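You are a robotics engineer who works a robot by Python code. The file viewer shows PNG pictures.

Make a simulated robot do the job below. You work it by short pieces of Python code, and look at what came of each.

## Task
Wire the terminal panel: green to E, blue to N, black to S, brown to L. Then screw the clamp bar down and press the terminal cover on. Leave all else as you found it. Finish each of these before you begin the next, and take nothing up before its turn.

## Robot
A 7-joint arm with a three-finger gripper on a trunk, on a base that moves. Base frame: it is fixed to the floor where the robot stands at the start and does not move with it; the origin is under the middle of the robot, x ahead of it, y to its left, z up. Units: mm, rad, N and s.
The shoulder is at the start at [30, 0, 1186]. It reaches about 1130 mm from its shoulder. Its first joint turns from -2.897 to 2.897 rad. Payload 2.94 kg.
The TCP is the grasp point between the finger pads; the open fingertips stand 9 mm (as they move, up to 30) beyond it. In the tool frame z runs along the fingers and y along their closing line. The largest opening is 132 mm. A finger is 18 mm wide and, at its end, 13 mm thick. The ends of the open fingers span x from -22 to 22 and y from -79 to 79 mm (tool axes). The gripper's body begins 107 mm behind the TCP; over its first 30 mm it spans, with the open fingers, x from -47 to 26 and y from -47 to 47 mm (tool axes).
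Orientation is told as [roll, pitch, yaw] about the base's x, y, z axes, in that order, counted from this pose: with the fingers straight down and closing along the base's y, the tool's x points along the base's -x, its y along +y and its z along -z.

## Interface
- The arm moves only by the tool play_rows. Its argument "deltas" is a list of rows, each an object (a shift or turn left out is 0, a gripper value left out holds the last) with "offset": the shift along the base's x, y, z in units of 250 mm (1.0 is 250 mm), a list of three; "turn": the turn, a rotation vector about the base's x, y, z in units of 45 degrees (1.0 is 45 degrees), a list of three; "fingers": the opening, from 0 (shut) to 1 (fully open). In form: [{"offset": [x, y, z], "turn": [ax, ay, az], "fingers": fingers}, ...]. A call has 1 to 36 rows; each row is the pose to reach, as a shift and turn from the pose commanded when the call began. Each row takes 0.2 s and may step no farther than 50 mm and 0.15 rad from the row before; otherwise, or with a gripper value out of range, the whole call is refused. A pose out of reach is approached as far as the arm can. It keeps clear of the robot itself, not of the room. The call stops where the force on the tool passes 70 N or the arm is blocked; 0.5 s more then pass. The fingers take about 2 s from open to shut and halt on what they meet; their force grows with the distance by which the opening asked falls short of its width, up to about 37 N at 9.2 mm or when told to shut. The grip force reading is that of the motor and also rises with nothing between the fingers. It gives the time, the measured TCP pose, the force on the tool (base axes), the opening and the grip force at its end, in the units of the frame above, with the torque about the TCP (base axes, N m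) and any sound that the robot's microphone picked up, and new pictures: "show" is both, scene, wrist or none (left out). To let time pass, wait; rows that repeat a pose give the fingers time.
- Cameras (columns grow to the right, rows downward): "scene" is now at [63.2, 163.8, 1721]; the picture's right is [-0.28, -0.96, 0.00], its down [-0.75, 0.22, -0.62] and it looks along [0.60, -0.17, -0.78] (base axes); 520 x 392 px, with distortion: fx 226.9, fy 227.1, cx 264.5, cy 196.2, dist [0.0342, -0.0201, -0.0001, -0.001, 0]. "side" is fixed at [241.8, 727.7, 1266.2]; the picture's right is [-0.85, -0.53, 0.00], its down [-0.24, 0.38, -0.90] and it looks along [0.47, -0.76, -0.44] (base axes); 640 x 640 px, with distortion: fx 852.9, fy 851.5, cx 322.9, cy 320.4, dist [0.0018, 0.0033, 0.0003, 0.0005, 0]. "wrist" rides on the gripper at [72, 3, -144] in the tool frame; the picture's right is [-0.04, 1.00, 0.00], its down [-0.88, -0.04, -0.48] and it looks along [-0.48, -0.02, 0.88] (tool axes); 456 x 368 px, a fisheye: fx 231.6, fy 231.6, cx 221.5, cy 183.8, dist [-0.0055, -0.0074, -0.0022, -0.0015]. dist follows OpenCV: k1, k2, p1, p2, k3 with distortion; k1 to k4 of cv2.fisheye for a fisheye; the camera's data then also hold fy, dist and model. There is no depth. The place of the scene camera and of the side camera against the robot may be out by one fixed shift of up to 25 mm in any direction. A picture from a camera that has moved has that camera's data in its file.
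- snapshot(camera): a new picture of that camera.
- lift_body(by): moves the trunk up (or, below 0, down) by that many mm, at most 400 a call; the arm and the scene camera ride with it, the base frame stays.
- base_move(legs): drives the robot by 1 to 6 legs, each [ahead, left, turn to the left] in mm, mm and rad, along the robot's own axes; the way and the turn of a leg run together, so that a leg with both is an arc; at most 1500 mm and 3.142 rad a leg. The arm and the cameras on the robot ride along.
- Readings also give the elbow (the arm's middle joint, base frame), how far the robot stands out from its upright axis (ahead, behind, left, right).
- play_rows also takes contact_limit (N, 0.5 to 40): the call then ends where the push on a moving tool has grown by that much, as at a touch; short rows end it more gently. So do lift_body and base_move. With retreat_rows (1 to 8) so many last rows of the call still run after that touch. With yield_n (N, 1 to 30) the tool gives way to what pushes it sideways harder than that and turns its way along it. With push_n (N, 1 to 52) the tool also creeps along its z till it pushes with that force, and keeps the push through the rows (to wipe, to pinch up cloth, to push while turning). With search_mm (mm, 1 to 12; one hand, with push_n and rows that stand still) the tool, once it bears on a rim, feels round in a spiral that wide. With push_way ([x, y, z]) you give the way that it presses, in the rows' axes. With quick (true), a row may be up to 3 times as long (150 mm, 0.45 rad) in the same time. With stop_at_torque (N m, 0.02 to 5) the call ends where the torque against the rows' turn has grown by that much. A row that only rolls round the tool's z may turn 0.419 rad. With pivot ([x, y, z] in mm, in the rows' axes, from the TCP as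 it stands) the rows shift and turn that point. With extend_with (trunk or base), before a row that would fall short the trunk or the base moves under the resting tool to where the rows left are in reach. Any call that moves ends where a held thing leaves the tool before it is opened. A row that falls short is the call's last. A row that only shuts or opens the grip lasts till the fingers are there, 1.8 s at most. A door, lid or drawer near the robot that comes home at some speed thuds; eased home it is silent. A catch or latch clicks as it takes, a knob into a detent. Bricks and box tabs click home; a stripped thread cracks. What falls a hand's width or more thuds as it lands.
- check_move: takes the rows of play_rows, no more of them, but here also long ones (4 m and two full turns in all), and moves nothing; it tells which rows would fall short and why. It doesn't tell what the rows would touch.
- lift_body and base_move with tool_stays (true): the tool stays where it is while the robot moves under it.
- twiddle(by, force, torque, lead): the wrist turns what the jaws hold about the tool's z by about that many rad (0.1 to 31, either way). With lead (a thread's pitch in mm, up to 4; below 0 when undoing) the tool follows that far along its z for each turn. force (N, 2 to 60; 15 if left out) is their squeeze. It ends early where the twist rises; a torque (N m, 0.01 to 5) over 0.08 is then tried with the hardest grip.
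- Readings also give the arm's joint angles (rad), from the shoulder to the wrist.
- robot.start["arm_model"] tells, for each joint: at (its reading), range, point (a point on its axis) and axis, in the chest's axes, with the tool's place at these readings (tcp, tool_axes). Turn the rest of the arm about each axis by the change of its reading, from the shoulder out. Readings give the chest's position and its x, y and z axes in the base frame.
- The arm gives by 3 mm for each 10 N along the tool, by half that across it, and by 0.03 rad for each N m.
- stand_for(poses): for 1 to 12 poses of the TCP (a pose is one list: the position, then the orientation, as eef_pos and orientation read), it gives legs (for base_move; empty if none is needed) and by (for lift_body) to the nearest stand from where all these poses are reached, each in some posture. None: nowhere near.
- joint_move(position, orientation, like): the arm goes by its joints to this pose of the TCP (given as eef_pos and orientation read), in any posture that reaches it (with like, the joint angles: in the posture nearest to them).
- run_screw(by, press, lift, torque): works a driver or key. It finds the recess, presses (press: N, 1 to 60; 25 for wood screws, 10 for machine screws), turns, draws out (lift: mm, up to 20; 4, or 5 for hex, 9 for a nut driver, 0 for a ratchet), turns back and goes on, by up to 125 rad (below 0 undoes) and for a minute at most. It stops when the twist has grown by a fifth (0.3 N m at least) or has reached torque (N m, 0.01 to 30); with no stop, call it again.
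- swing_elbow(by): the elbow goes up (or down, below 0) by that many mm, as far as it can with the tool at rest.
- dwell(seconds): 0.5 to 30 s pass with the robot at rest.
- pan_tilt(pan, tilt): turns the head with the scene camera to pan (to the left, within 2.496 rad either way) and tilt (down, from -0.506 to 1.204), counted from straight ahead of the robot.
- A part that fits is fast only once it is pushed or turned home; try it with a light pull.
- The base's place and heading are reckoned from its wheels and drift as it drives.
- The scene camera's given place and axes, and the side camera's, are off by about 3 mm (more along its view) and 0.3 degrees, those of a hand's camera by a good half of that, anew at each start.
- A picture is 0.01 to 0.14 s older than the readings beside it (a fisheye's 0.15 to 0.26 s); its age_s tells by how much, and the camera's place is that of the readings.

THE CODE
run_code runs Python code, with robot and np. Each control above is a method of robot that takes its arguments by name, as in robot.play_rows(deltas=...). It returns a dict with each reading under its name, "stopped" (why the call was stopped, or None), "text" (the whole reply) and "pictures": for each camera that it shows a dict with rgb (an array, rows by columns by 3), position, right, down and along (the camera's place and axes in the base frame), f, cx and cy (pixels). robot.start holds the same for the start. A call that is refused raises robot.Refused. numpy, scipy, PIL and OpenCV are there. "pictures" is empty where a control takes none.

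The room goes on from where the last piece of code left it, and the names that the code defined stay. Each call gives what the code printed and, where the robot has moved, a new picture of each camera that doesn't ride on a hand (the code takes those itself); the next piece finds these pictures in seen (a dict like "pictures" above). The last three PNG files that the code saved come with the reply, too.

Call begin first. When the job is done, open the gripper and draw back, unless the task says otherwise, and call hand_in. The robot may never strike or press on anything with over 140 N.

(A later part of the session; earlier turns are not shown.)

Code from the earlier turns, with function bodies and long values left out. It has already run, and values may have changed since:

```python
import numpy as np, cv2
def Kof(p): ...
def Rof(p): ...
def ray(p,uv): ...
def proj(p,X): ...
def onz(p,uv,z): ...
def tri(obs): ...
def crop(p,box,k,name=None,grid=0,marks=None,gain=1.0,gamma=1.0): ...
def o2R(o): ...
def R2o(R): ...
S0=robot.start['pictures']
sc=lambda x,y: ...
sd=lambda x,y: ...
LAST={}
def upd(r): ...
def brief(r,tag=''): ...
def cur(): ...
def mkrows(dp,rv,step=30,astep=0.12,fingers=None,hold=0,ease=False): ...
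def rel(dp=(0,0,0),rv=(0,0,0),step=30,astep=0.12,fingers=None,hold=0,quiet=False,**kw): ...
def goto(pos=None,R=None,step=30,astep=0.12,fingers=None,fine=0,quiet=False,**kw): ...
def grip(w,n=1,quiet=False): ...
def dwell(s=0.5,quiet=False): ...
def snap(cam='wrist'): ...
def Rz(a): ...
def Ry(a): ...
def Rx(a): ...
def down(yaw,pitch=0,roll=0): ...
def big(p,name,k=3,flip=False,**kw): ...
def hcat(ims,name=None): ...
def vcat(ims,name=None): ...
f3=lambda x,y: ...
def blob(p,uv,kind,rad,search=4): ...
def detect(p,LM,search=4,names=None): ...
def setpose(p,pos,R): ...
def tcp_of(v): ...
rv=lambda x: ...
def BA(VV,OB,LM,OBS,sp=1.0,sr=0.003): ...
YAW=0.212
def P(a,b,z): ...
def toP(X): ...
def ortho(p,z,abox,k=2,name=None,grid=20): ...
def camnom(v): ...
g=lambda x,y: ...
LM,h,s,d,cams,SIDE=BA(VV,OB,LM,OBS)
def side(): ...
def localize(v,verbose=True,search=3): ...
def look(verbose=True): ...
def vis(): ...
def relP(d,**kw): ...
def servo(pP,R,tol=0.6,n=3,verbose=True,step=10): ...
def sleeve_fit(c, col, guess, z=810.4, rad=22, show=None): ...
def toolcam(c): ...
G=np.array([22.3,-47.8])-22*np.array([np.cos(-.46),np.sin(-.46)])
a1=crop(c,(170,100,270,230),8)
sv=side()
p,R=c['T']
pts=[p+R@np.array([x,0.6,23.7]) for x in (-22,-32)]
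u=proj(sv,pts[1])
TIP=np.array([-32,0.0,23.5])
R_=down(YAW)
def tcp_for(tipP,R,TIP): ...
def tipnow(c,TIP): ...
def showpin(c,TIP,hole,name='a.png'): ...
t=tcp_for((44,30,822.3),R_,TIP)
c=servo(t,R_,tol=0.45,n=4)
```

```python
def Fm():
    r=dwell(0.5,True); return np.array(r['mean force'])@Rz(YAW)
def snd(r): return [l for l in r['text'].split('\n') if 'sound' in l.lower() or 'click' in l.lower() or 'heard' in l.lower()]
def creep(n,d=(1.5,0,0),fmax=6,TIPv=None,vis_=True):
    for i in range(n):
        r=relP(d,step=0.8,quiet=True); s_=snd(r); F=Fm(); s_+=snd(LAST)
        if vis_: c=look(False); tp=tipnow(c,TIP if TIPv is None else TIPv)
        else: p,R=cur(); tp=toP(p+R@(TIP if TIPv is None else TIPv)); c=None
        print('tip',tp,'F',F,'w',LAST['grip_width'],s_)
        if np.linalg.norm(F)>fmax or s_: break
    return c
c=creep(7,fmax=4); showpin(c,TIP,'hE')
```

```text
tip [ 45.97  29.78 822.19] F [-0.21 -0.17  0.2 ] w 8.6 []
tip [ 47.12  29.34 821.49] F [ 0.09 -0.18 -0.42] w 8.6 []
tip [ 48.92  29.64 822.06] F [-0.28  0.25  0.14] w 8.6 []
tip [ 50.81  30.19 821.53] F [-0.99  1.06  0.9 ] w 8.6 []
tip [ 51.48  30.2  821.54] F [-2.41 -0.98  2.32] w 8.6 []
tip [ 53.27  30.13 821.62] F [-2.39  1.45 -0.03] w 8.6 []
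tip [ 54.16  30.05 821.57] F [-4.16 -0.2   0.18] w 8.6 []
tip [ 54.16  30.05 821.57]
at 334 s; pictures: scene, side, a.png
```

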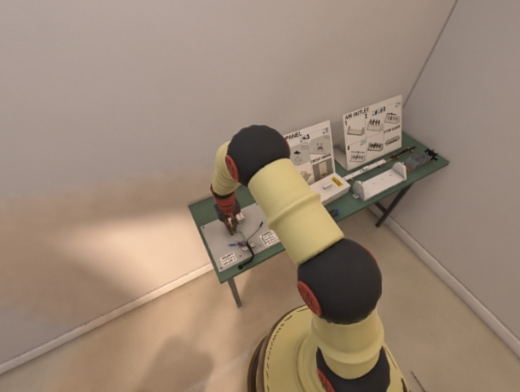

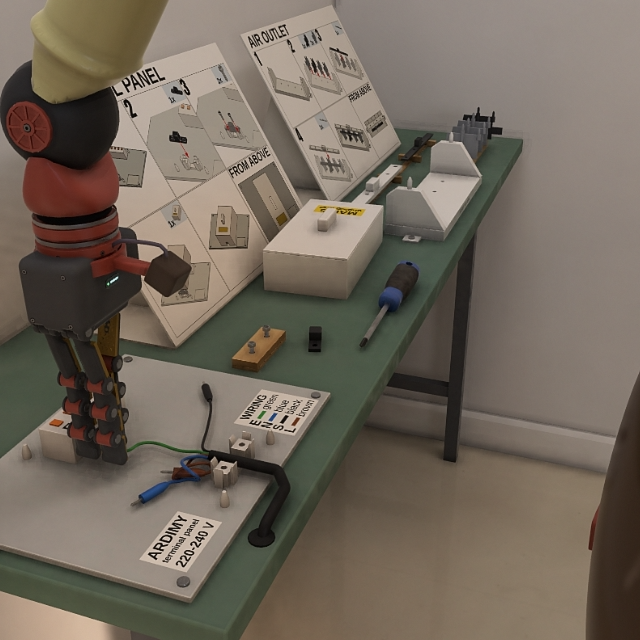

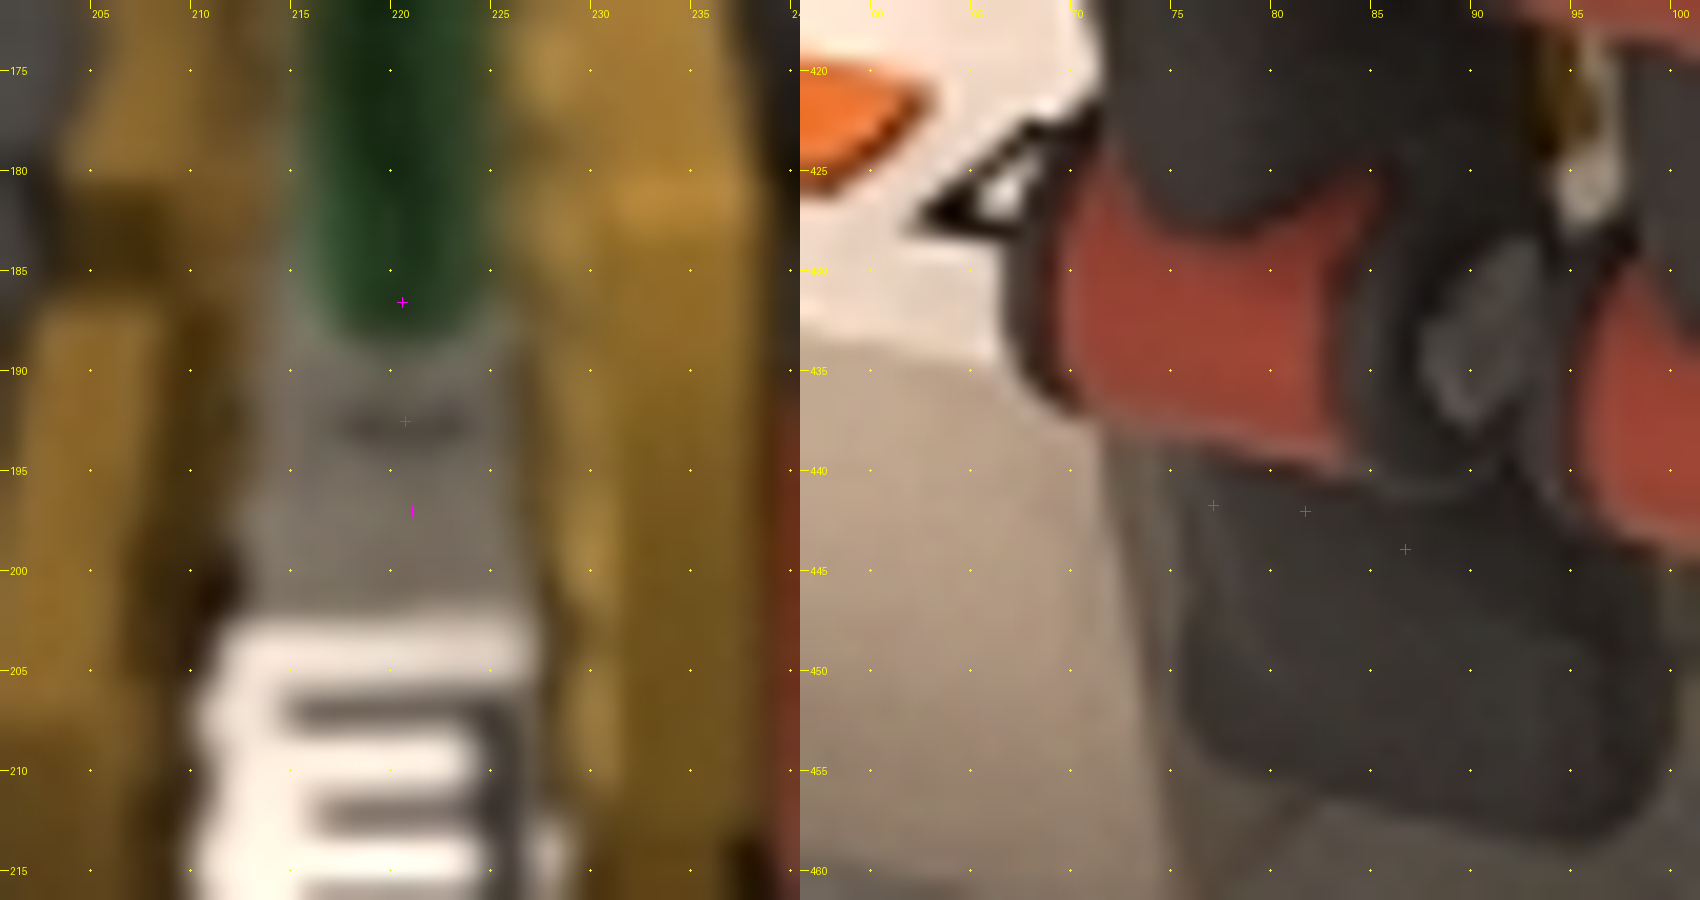

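```python
c=creep(6,d=(1.2,0,0),fmax=14); showpin(c,TIP,'hE'); print(LAST['text'])
```

```text
tip [ 54.69  30.09 821.58] F [-5.26 -0.26  1.08] w 8.6 []
tip [ 55.91  30.12 821.46] F [-7.5  -1.44  4.39] w 8.6 []
tip [ 57.76  30.13 821.43] F [-6.29 -1.78  4.  ] w 8.6 []
tip [ 59.04  30.12 821.29] F [-5.93 -1.43  1.62] w 8.6 ['heard: snap']
tip [ 59.04  30.12 821.29]
time_s: 350.5
eef_pos: [725.4, 300.5, 845.1]
orientation: [-0.001, 0.009, 0.208]
force: [-5.1, -2.7, 1.6]
mean force: [-5.5, -2.65, 1.62]
torque: [-0.08, 0.13, -0.05]
grip_width: 8.6
gripper_force: 36.9
joint angles: [-0.276, 0.504, 0.609, 1.461, -0.003, 0.571, 0.065]
elbow: [474.0, 233.4, 1444.1]
trunk travel left (down, up): [-250.0, 290.0]
robot x, y, heading: [127.6, 146.3, -0.007]
stands out: [658.0, 295.0, 277.0, 270.0]
chest position: [135.8, 146.7, 1185.5]
chest axes: [[1.0, -0.0052, -0.0043], [0.0052, 1.0, -0.0018], [0.0043, 0.0018, 1.0]]
head pan, tilt: [-0.279, 0.895]
at 354 s; pictures: scene, side, a.png
```

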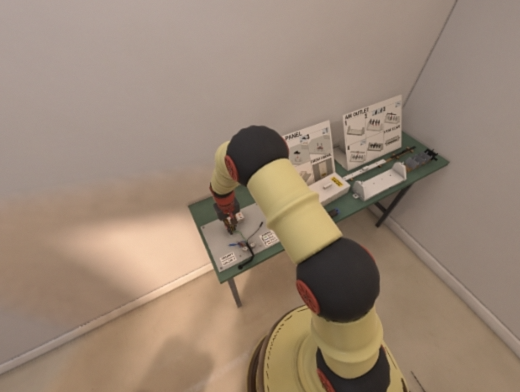

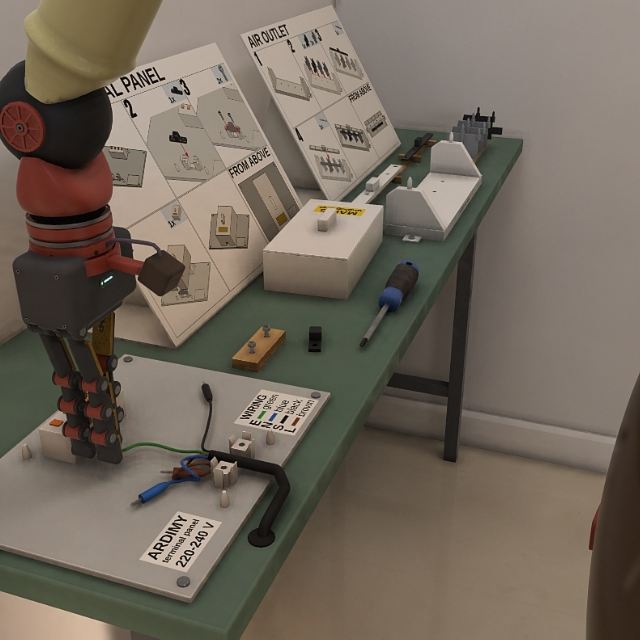

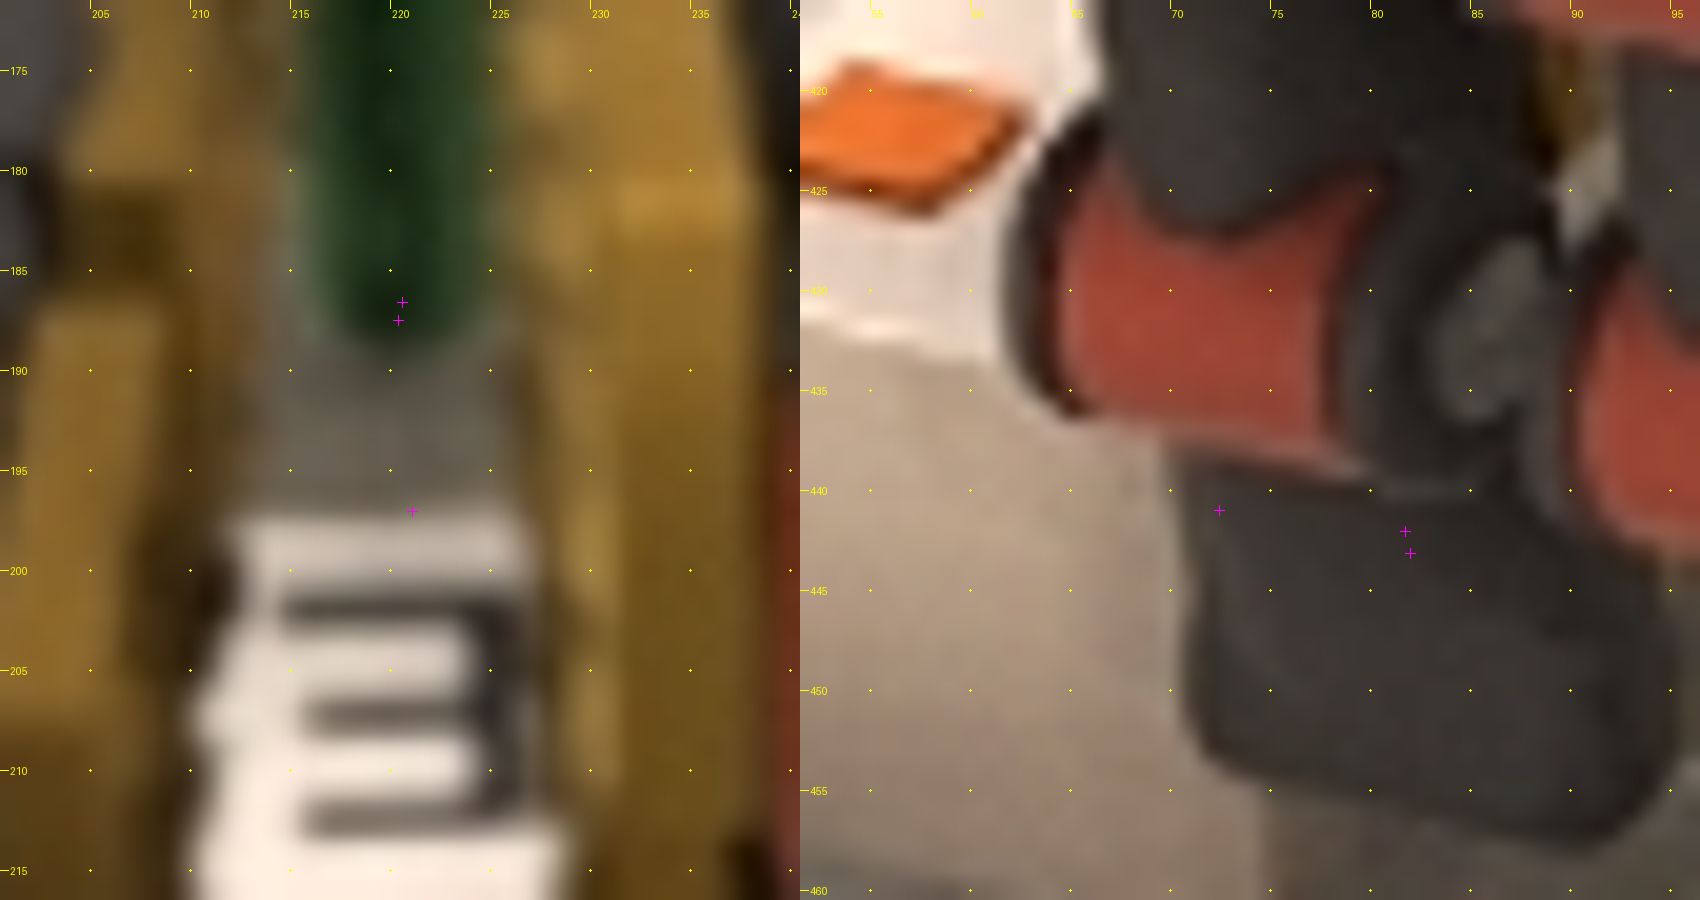

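```python
creep(4,d=(-0.7,0,0.1),fmax=4.5)
```

```text
tip [ 59.01  30.14 821.36] F [-4.24 -1.42  0.91] w 8.6 []
at 357 s; pictures: scene, side
```

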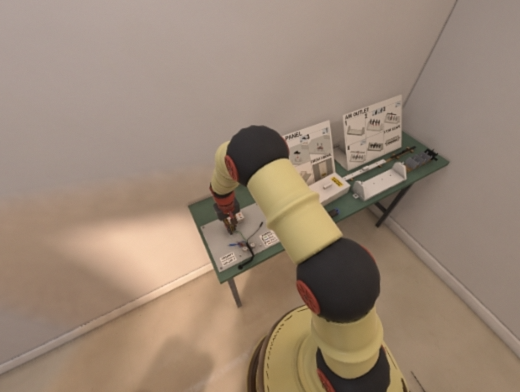

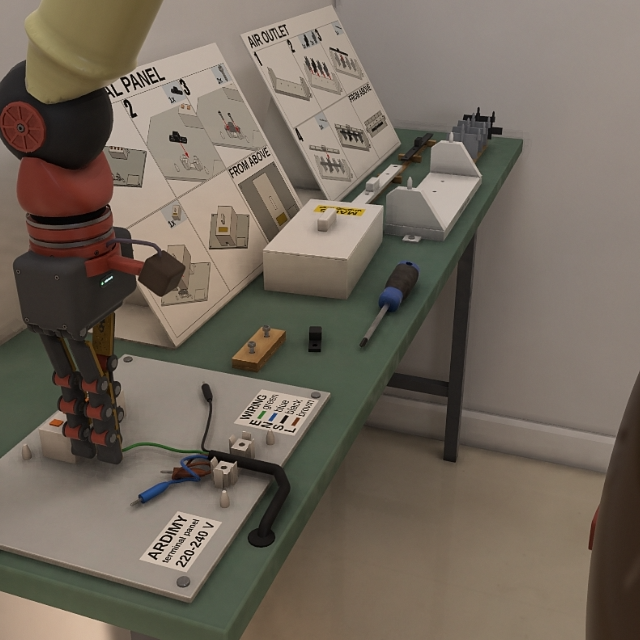

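```python
def pulltest(TIP,n=7,f=3.5):
    for i in range(n):
        r=relP((-0.7,0,0),quiet=True); s_=snd(r); F=Fm(); c=look(False)
        print('pull tip',tipnow(c,TIP),'F',F,s_+snd(LAST))
        if F[0]>f: return True
    return False
ok=pulltest(TIP); print(ok)
```

```text
pull tip [ 59.09  30.1  821.24] F [-4.41 -2.25  2.97] []
pull tip [ 59.    30.15 821.31] F [-3.83  0.14  2.38] []
pull tip [ 59.07  30.09 821.26] F [-0.83 -0.62  2.29] []
pull tip [ 59.03  30.1  821.33] F [ 3.65 -0.17  0.81] []
True
at 373 s; pictures: scene, side
```

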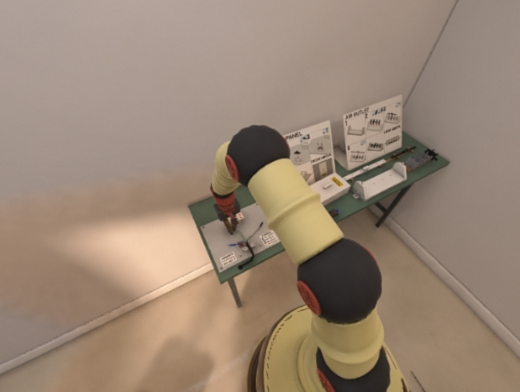

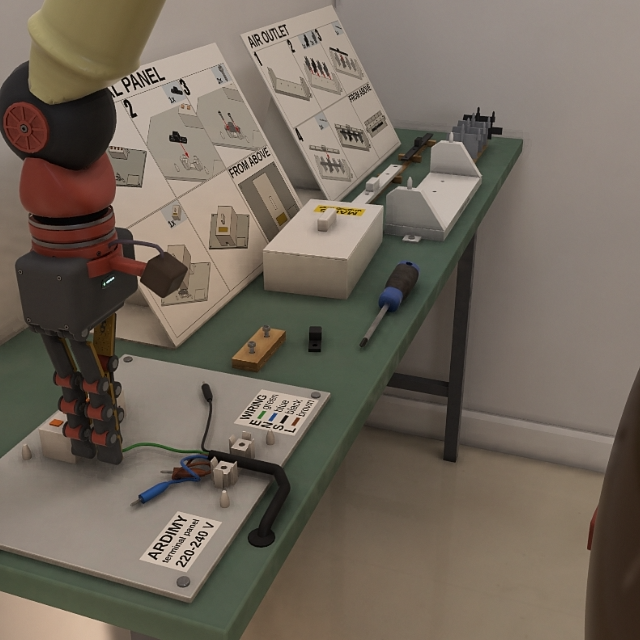

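```python
relP((0.5,0,0),quiet=True)
grip(16,1); relP((-2,0,0),quiet=True); relP((0,0,35),step=6); grip(70,1,True)
TV=[]
for pos,yaw in [((-35,35,868),0),((-35,45,868),1.2),((-45,30,868),2.3)]:
    goto(P(*pos),down(YAW+yaw),quiet=True); dwell(.5,True); TV.append(look())
sv=side()
hcat([crop(v,(proj(v,P(-50,35,812))[0]-45,proj(v,P(-50,35,812))[1]-45,proj(v,P(-50,35,812))[0]+45,proj(v,P(-50,35,812))[1]+45),7,gamma=0.8) for v in TV],'a.png')
big(TV[0],'b.png',3)
crop(S0['side'],(125,440,235,515),14,'c.png',gamma=0.75)
```

```text
t 378.1 pos [725.0, 299.6, 845.2] ori [-0.005, 0.002, 0.204] F [1.4, 0.1, 0.0] T [0.03, 0.02, 0.03] w 15.7 gf 0.2 stop None ['mean force: [0.86, -0.48, -0.05]', "joints allow a turn about the tool's z of: [2.793, -2.967]"]
 t 380.2 pos [721.0, 300.6, 879.4] ori [-0.005, 0.002, 0.204] F [0.0, 0.0, 0.5] T [-0.03, -0.03, 0.01] w 15.7 gf 0.0 stop None ["joints allow a turn about the tool's z of: [2.793, -2.967]"]
loc n 15 tcp(panel) [-33.07  33.22 869.39] ori [-0.7  2.7  1. ] corr [-0.33 -0.05  0.58  0.5   0.52 -0.02] vs read [ 0.63 -0.68 -0.31]
loc n 11 tcp(panel) [-35.21  45.34 867.11] ori [   5.3    0.7 1198.2] corr [ 0.44 -0.59  0.31  0.04 -0.22 -1.84] vs read [-1.47 -0.23  0.21]
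loc n 9 tcp(panel) [-47.61  28.81 868.12] ori [  -3.    -3.8 2298.2] corr [ 0.52 -0.83 -0.02  0.82 -0.4   0.01] vs read [-0.23  0.45  0.42]
at 397 s; pictures: scene, side, a.png, b.png, c.png
```

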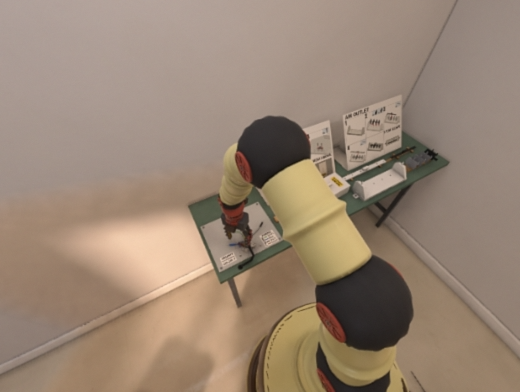

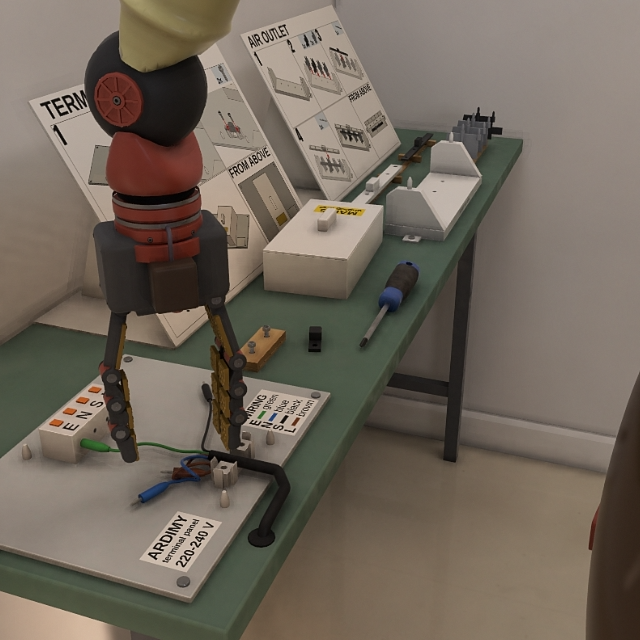

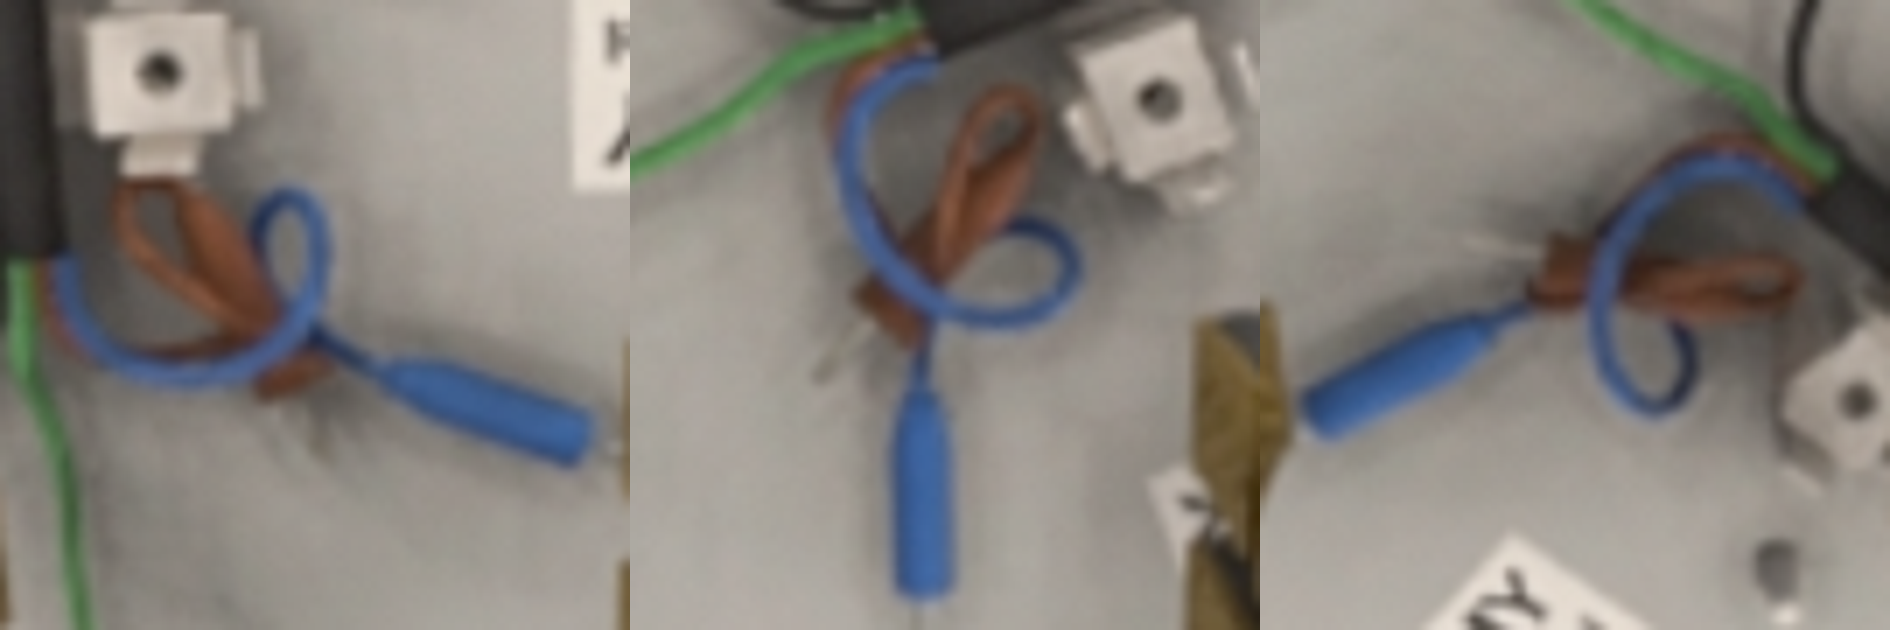

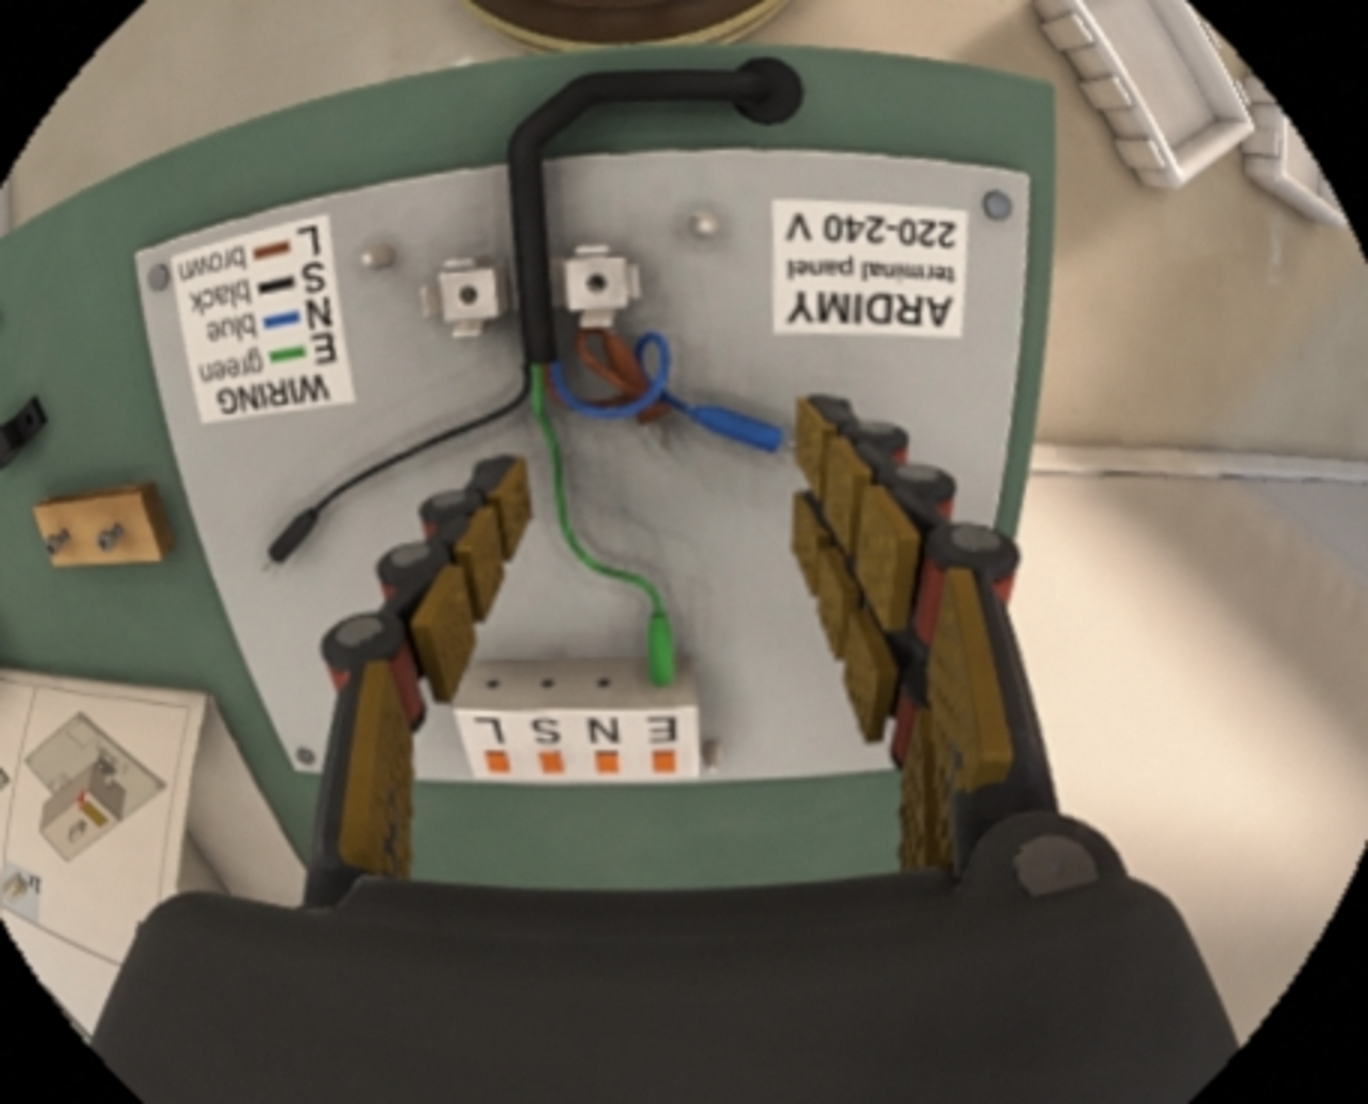

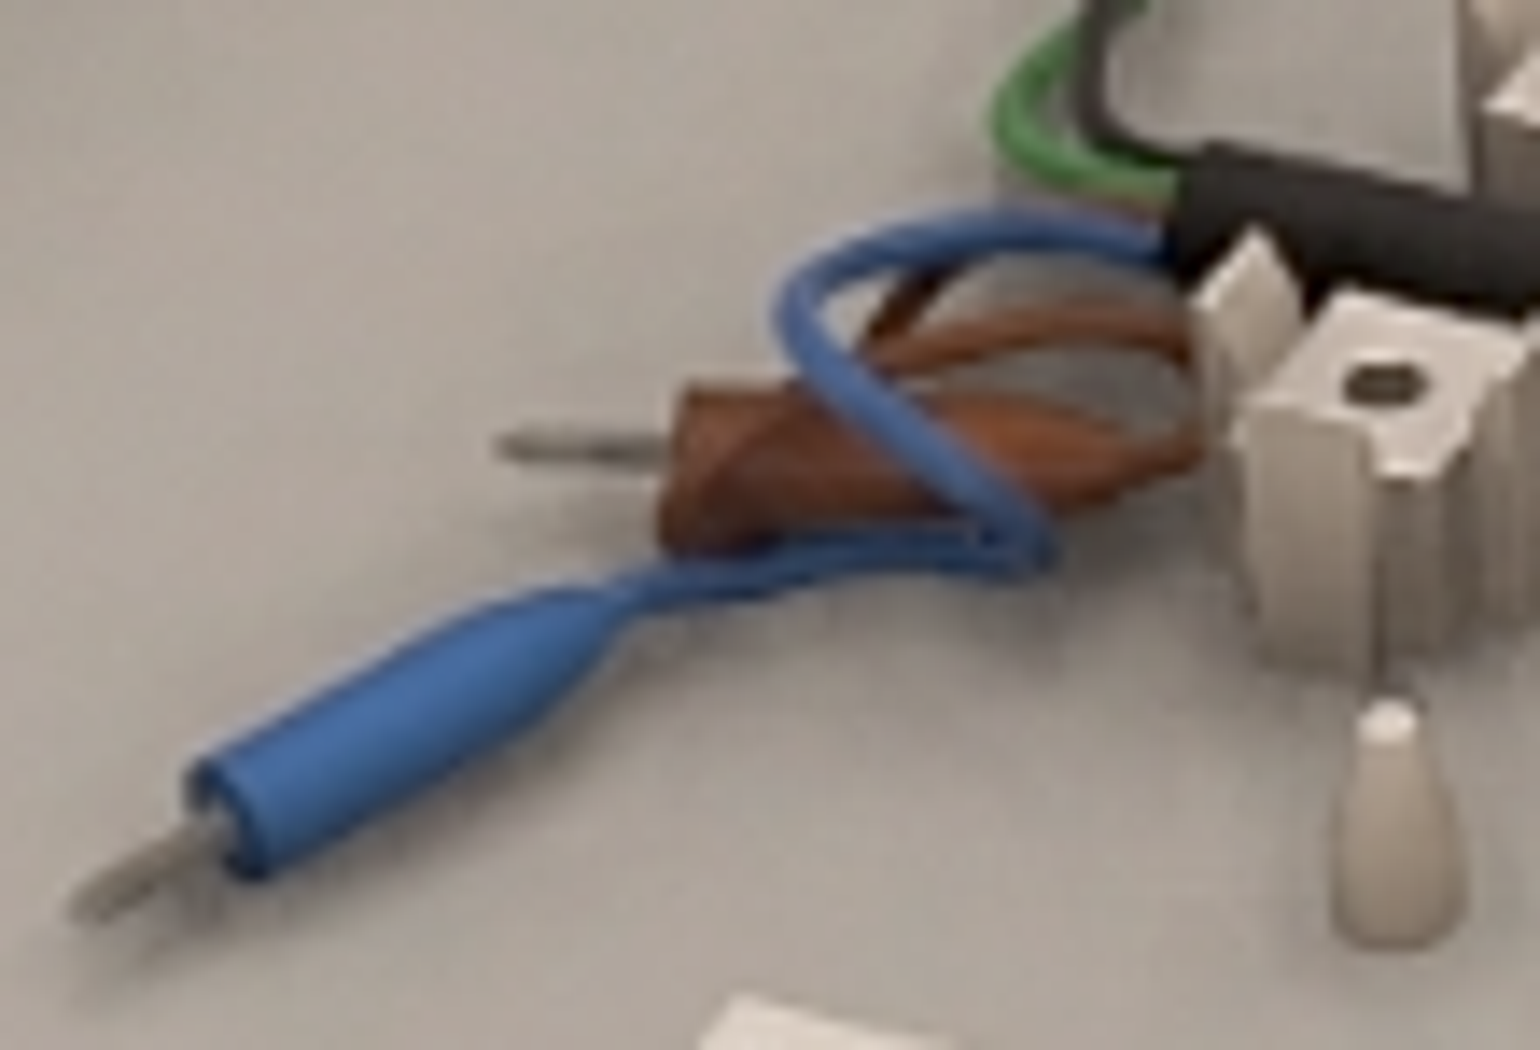

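```python
for v in TV[:2]: print(sleeve_fit(v,'b',(-37,58),rad=17))
def approach(front,ang,back,w=18,z0=862,zl=839.5):
    d=np.array([np.cos(ang),np.sin(ang)]); n=np.array([-d[1],d[0]])
    G=np.array(front)-back*d-0.3*n; R=down(YAW+ang)
    goto(P(G[0],G[1],max(z0,cur()[0][2])),R,quiet=True); grip(w,1,True)
    goto(P(G[0],G[1],z0),R,quiet=True,step=10); dwell(.5,True)
    c=servo((G[0],G[1],z0),R,tol=1,n=1)
    relP([0,0,zl-z0],step=3,quiet=True,contact_limit=3); dwell(.5,True)
    return servo((G[0],G[1],zl),R,tol=0.7,n=2)
c=approach((-32.8,69.3),1.22,3)
r=relP([0,0,-5],step=1,contact_limit=3); dwell(.5)
c=look(); sv=side()
crop(c,(150,70,290,220),8,'a.png')
```

```text
(array([-36.74,  57.31]), array([0.37, 0.93]), np.float64(-14.83144000267239), np.float64(13.69034398046178), np.float64(-4.076062506990431), np.float64(3.9543348041344077))
(array([-36.78,  57.68]), array([0.38, 0.93]), np.float64(-14.865620332394654), np.float64(14.103938005185007), np.float64(-3.6866843708282264), np.float64(3.6628709634364016))
servo n 12 at [-32.34  66.9  862.21] err [1.21 0.52 0.21] rot err [-1.2 -3.2  7.1] iters 1
servo n 10 at [-33.14  66.92 839.42] err [ 0.41  0.54 -0.08] rot err [ 1.2 -3.9 -1.3] iters 1
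 t 423.2 pos [657.8, 323.2, 835.3] ori [0.005, -0.001, 1.434] F [0.2, -0.1, 1.0] T [-0.03, -0.01, 0.02] w 17.7 gf 0.0 stop stopped in row 5: the force on the tool changed by as much as was asked; the commanded pose now lies on the row's line, as far along as the tool got ["joints allow a turn about the tool's z of: [4.014, -1.92]", "stopped in row 5: the force on the tool changed by as much as was asked; the commanded pose now lies on the row's line, as far along as the tool got"]
 t 423.8 pos [657.9, 323.2, 835.4] ori [0.005, -0.001, 1.434] F [0.2, 0.0, -0.2] T [-0.01, 0.03, -0.02] w 17.7 gf 0.0 stop None ['mean force: [-0.11, -0.13, 0.22]']
loc n 11 tcp(panel) [-33.53  67.3  835.04] ori [   2.8   -0.9 1221.9] corr [-0.65 -0.77  0.71  0.   -0.06 -0.48] vs read [ 0.42 -0.11 -0.36]
at 426 s; pictures: scene, side, a.png
```

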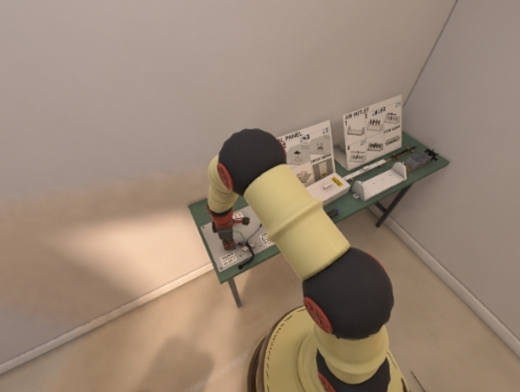

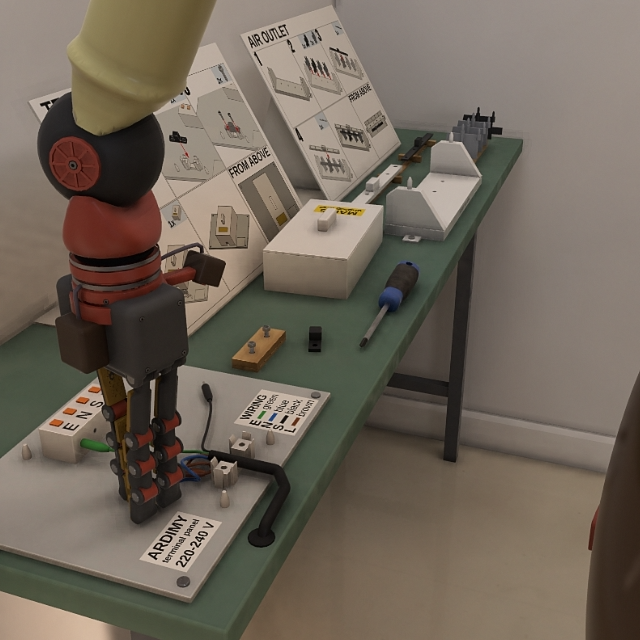

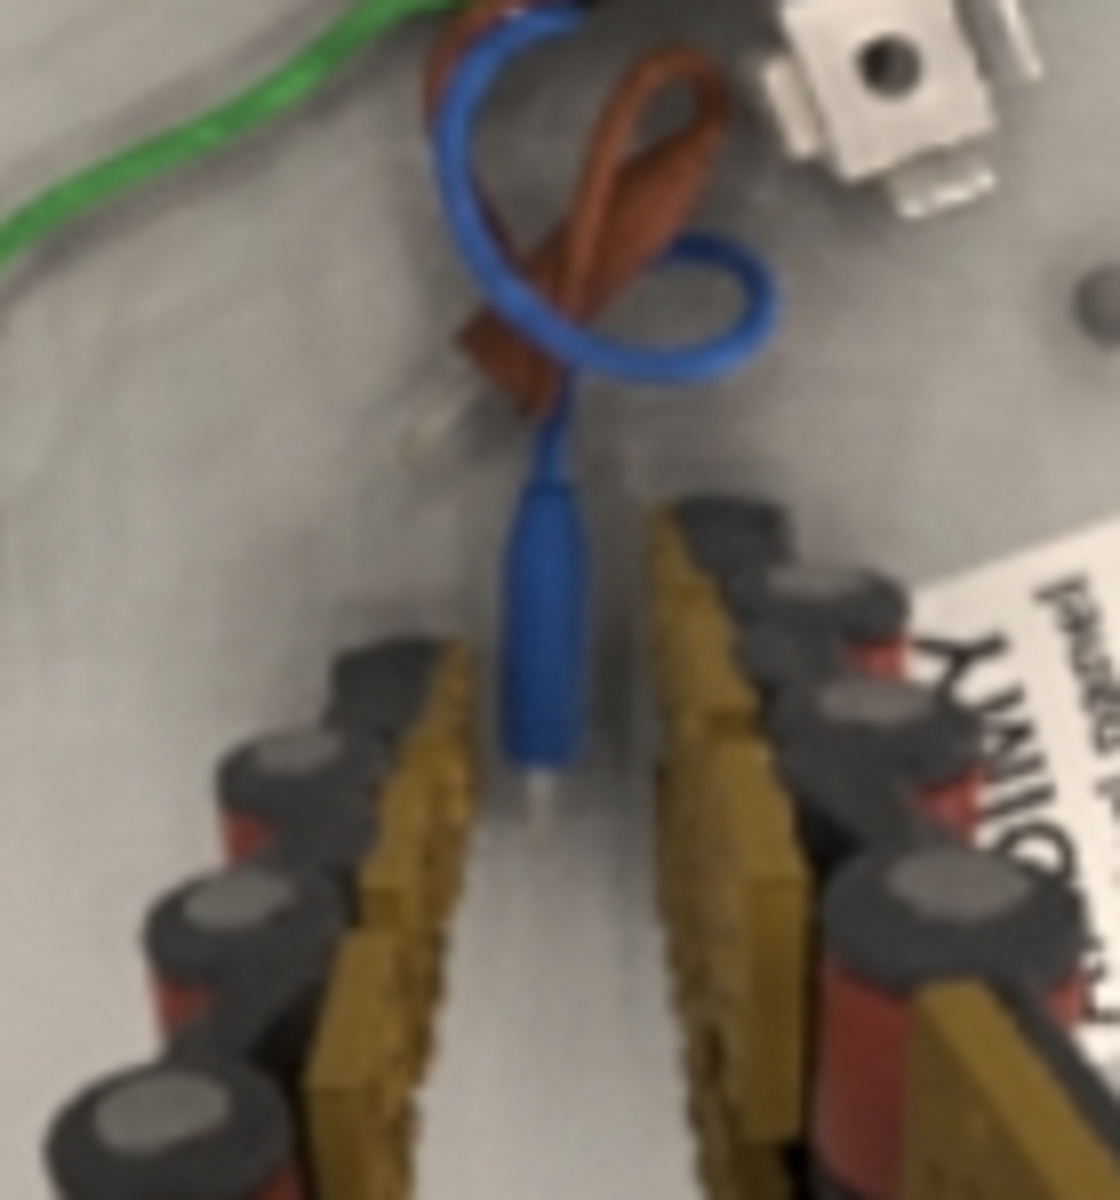

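```python
grip(0,1)
relP([0,0,3],quiet=True)
ims=[]
for i in range(3):
    r=relP([7,10,0],step=2,quiet=True,contact_limit=5); F=Fm(); c=look(False); print(toP(c['T'][0]),F,LAST['grip_width'])
    ims.append(ortho(c,811,(-85,20,-15,110),5,grid=10))
    if r['stopped']: break
hcat(ims,'a.png')
```

```text
t 430.2 pos [658.1, 323.1, 834.9] ori [0.007, 0.001, 1.434] F [0.0, -0.4, 0.6] T [-0.01, -0.03, 0.0] w 8.6 gf 36.9 stop None ['mean force: [-0.15, -0.17, 0.08]', "joints allow a turn about the tool's z of: [4.014, -1.92]"]
[-26.73  75.87 838.06] [-0.05  0.13 -0.06] 8.6
[-19.45  85.55 838.55] [ 0.61 -0.18 -0.2 ] 8.6
[-12.16  96.73 837.97] [ 0.25 -0.12 -0.1 ] 8.6
at 444 s; pictures: scene, side, a.png
```

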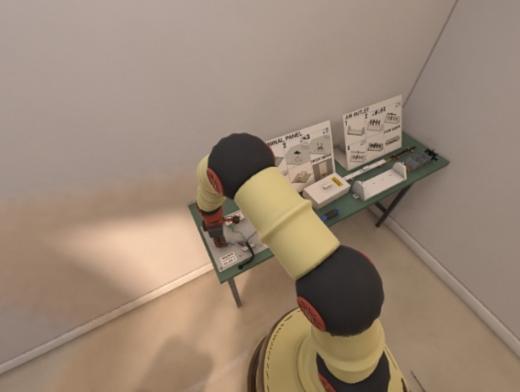

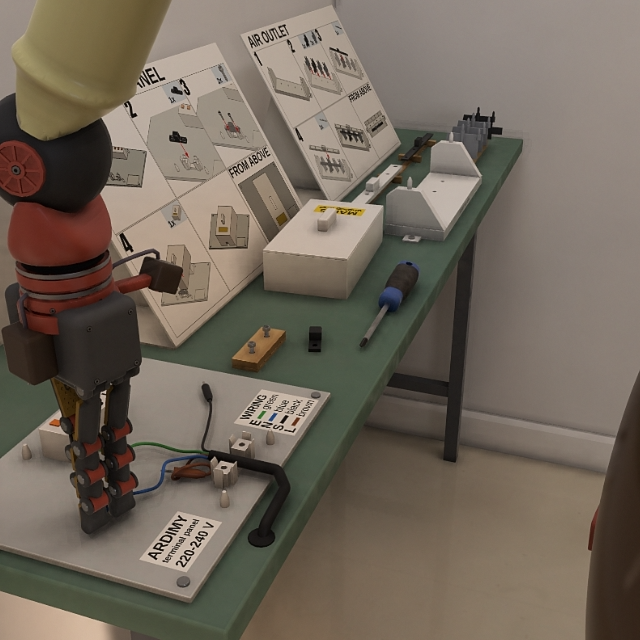

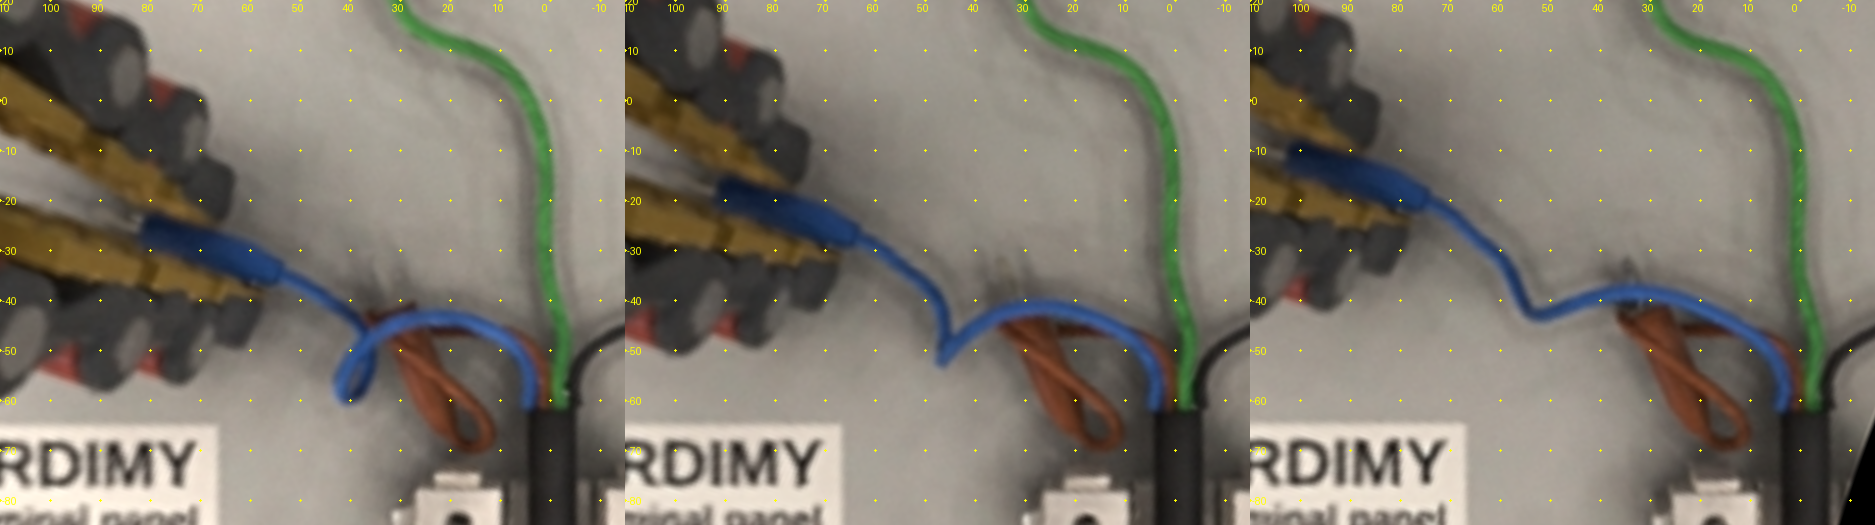

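```python
relP([0,0,10],quiet=True)
goto(P(18,84,848),down(YAW+0.8),step=5,astep=0.06); print(Fm())
c=look()
relP([0,0,835.0-toP(c['T'][0])[2]],step=2,contact_limit=3); dwell(.5)
grip(22,1); relP([0,0,28],step=6,quiet=True); dwell(.5,True)
c=look(); sv=side()
hcat([ortho(c,810.4,(-85,55,-15,110),7,grid=10),crop(sv,(20,400,240,540),4.5)],'a.png')
print(sleeve_fit(c,'b',(10,76),rad=18))
```

```text
t 449.4 pos [704.6, 350.0, 849.1] ori [-0.007, 0.005, 1.019] F [1.1, -0.8, -1.3] T [-0.01, -0.01, 0.01] w 8.6 gf 36.8 stop None ["joints allow a turn about the tool's z of: [3.665, -2.269]"]
[ 0.18 -0.47 -0.06]
loc n 10 tcp(panel) [ 17.23  83.48 848.37] ori [ -6.9   3.3 807.7] corr [-0.14 -0.69 -0.73 -0.41  0.18  1.83] vs read [ 0.07 -0.44 -0.73]
 t 454.7 pos [704.3, 349.1, 834.6] ori [-0.007, 0.005, 1.019] F [0.1, -0.5, -0.2] T [-0.01, 0.01, -0.01] w 8.6 gf 37.1 stop None ["joints allow a turn about the tool's z of: [3.665, -2.269]"]
 t 455.3 pos [704.4, 349.1, 834.7] ori [-0.007, 0.005, 1.019] F [-0.6, 0.7, -0.1] T [-0.01, 0.01, 0.0] w 8.6 gf 36.6 stop None ['mean force: [-0.06, -0.07, -0.05]']
 t 456.2 pos [704.2, 349.3, 834.9] ori [-0.007, 0.005, 1.012] F [-0.7, -0.8, 0.6] T [-0.01, -0.01, -0.02] w 21.7 gf 0.0 stop None ['mean force: [-0.18, -0.24, 0.27]', "joints allow a turn about the tool's z of: [3.665, -2.269]"]
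loc n 10 tcp(panel) [ 17.88  84.95 863.1 ] ori [ -7.    6.5 799.5] corr [ 0.45  0.25 -0.51  0.46  0.27 -0.43] vs read [ 0.44 -0.25 -0.2 ]
(array([ 0.63, 71.51]), array([-0.7 , -0.71]), np.float64(-11.934414552808175), np.float64(13.692297293266401), np.float64(-4.269229597611235), np.float64(3.8290196164354606))
at 461 s; pictures: scene, side, a.png
```

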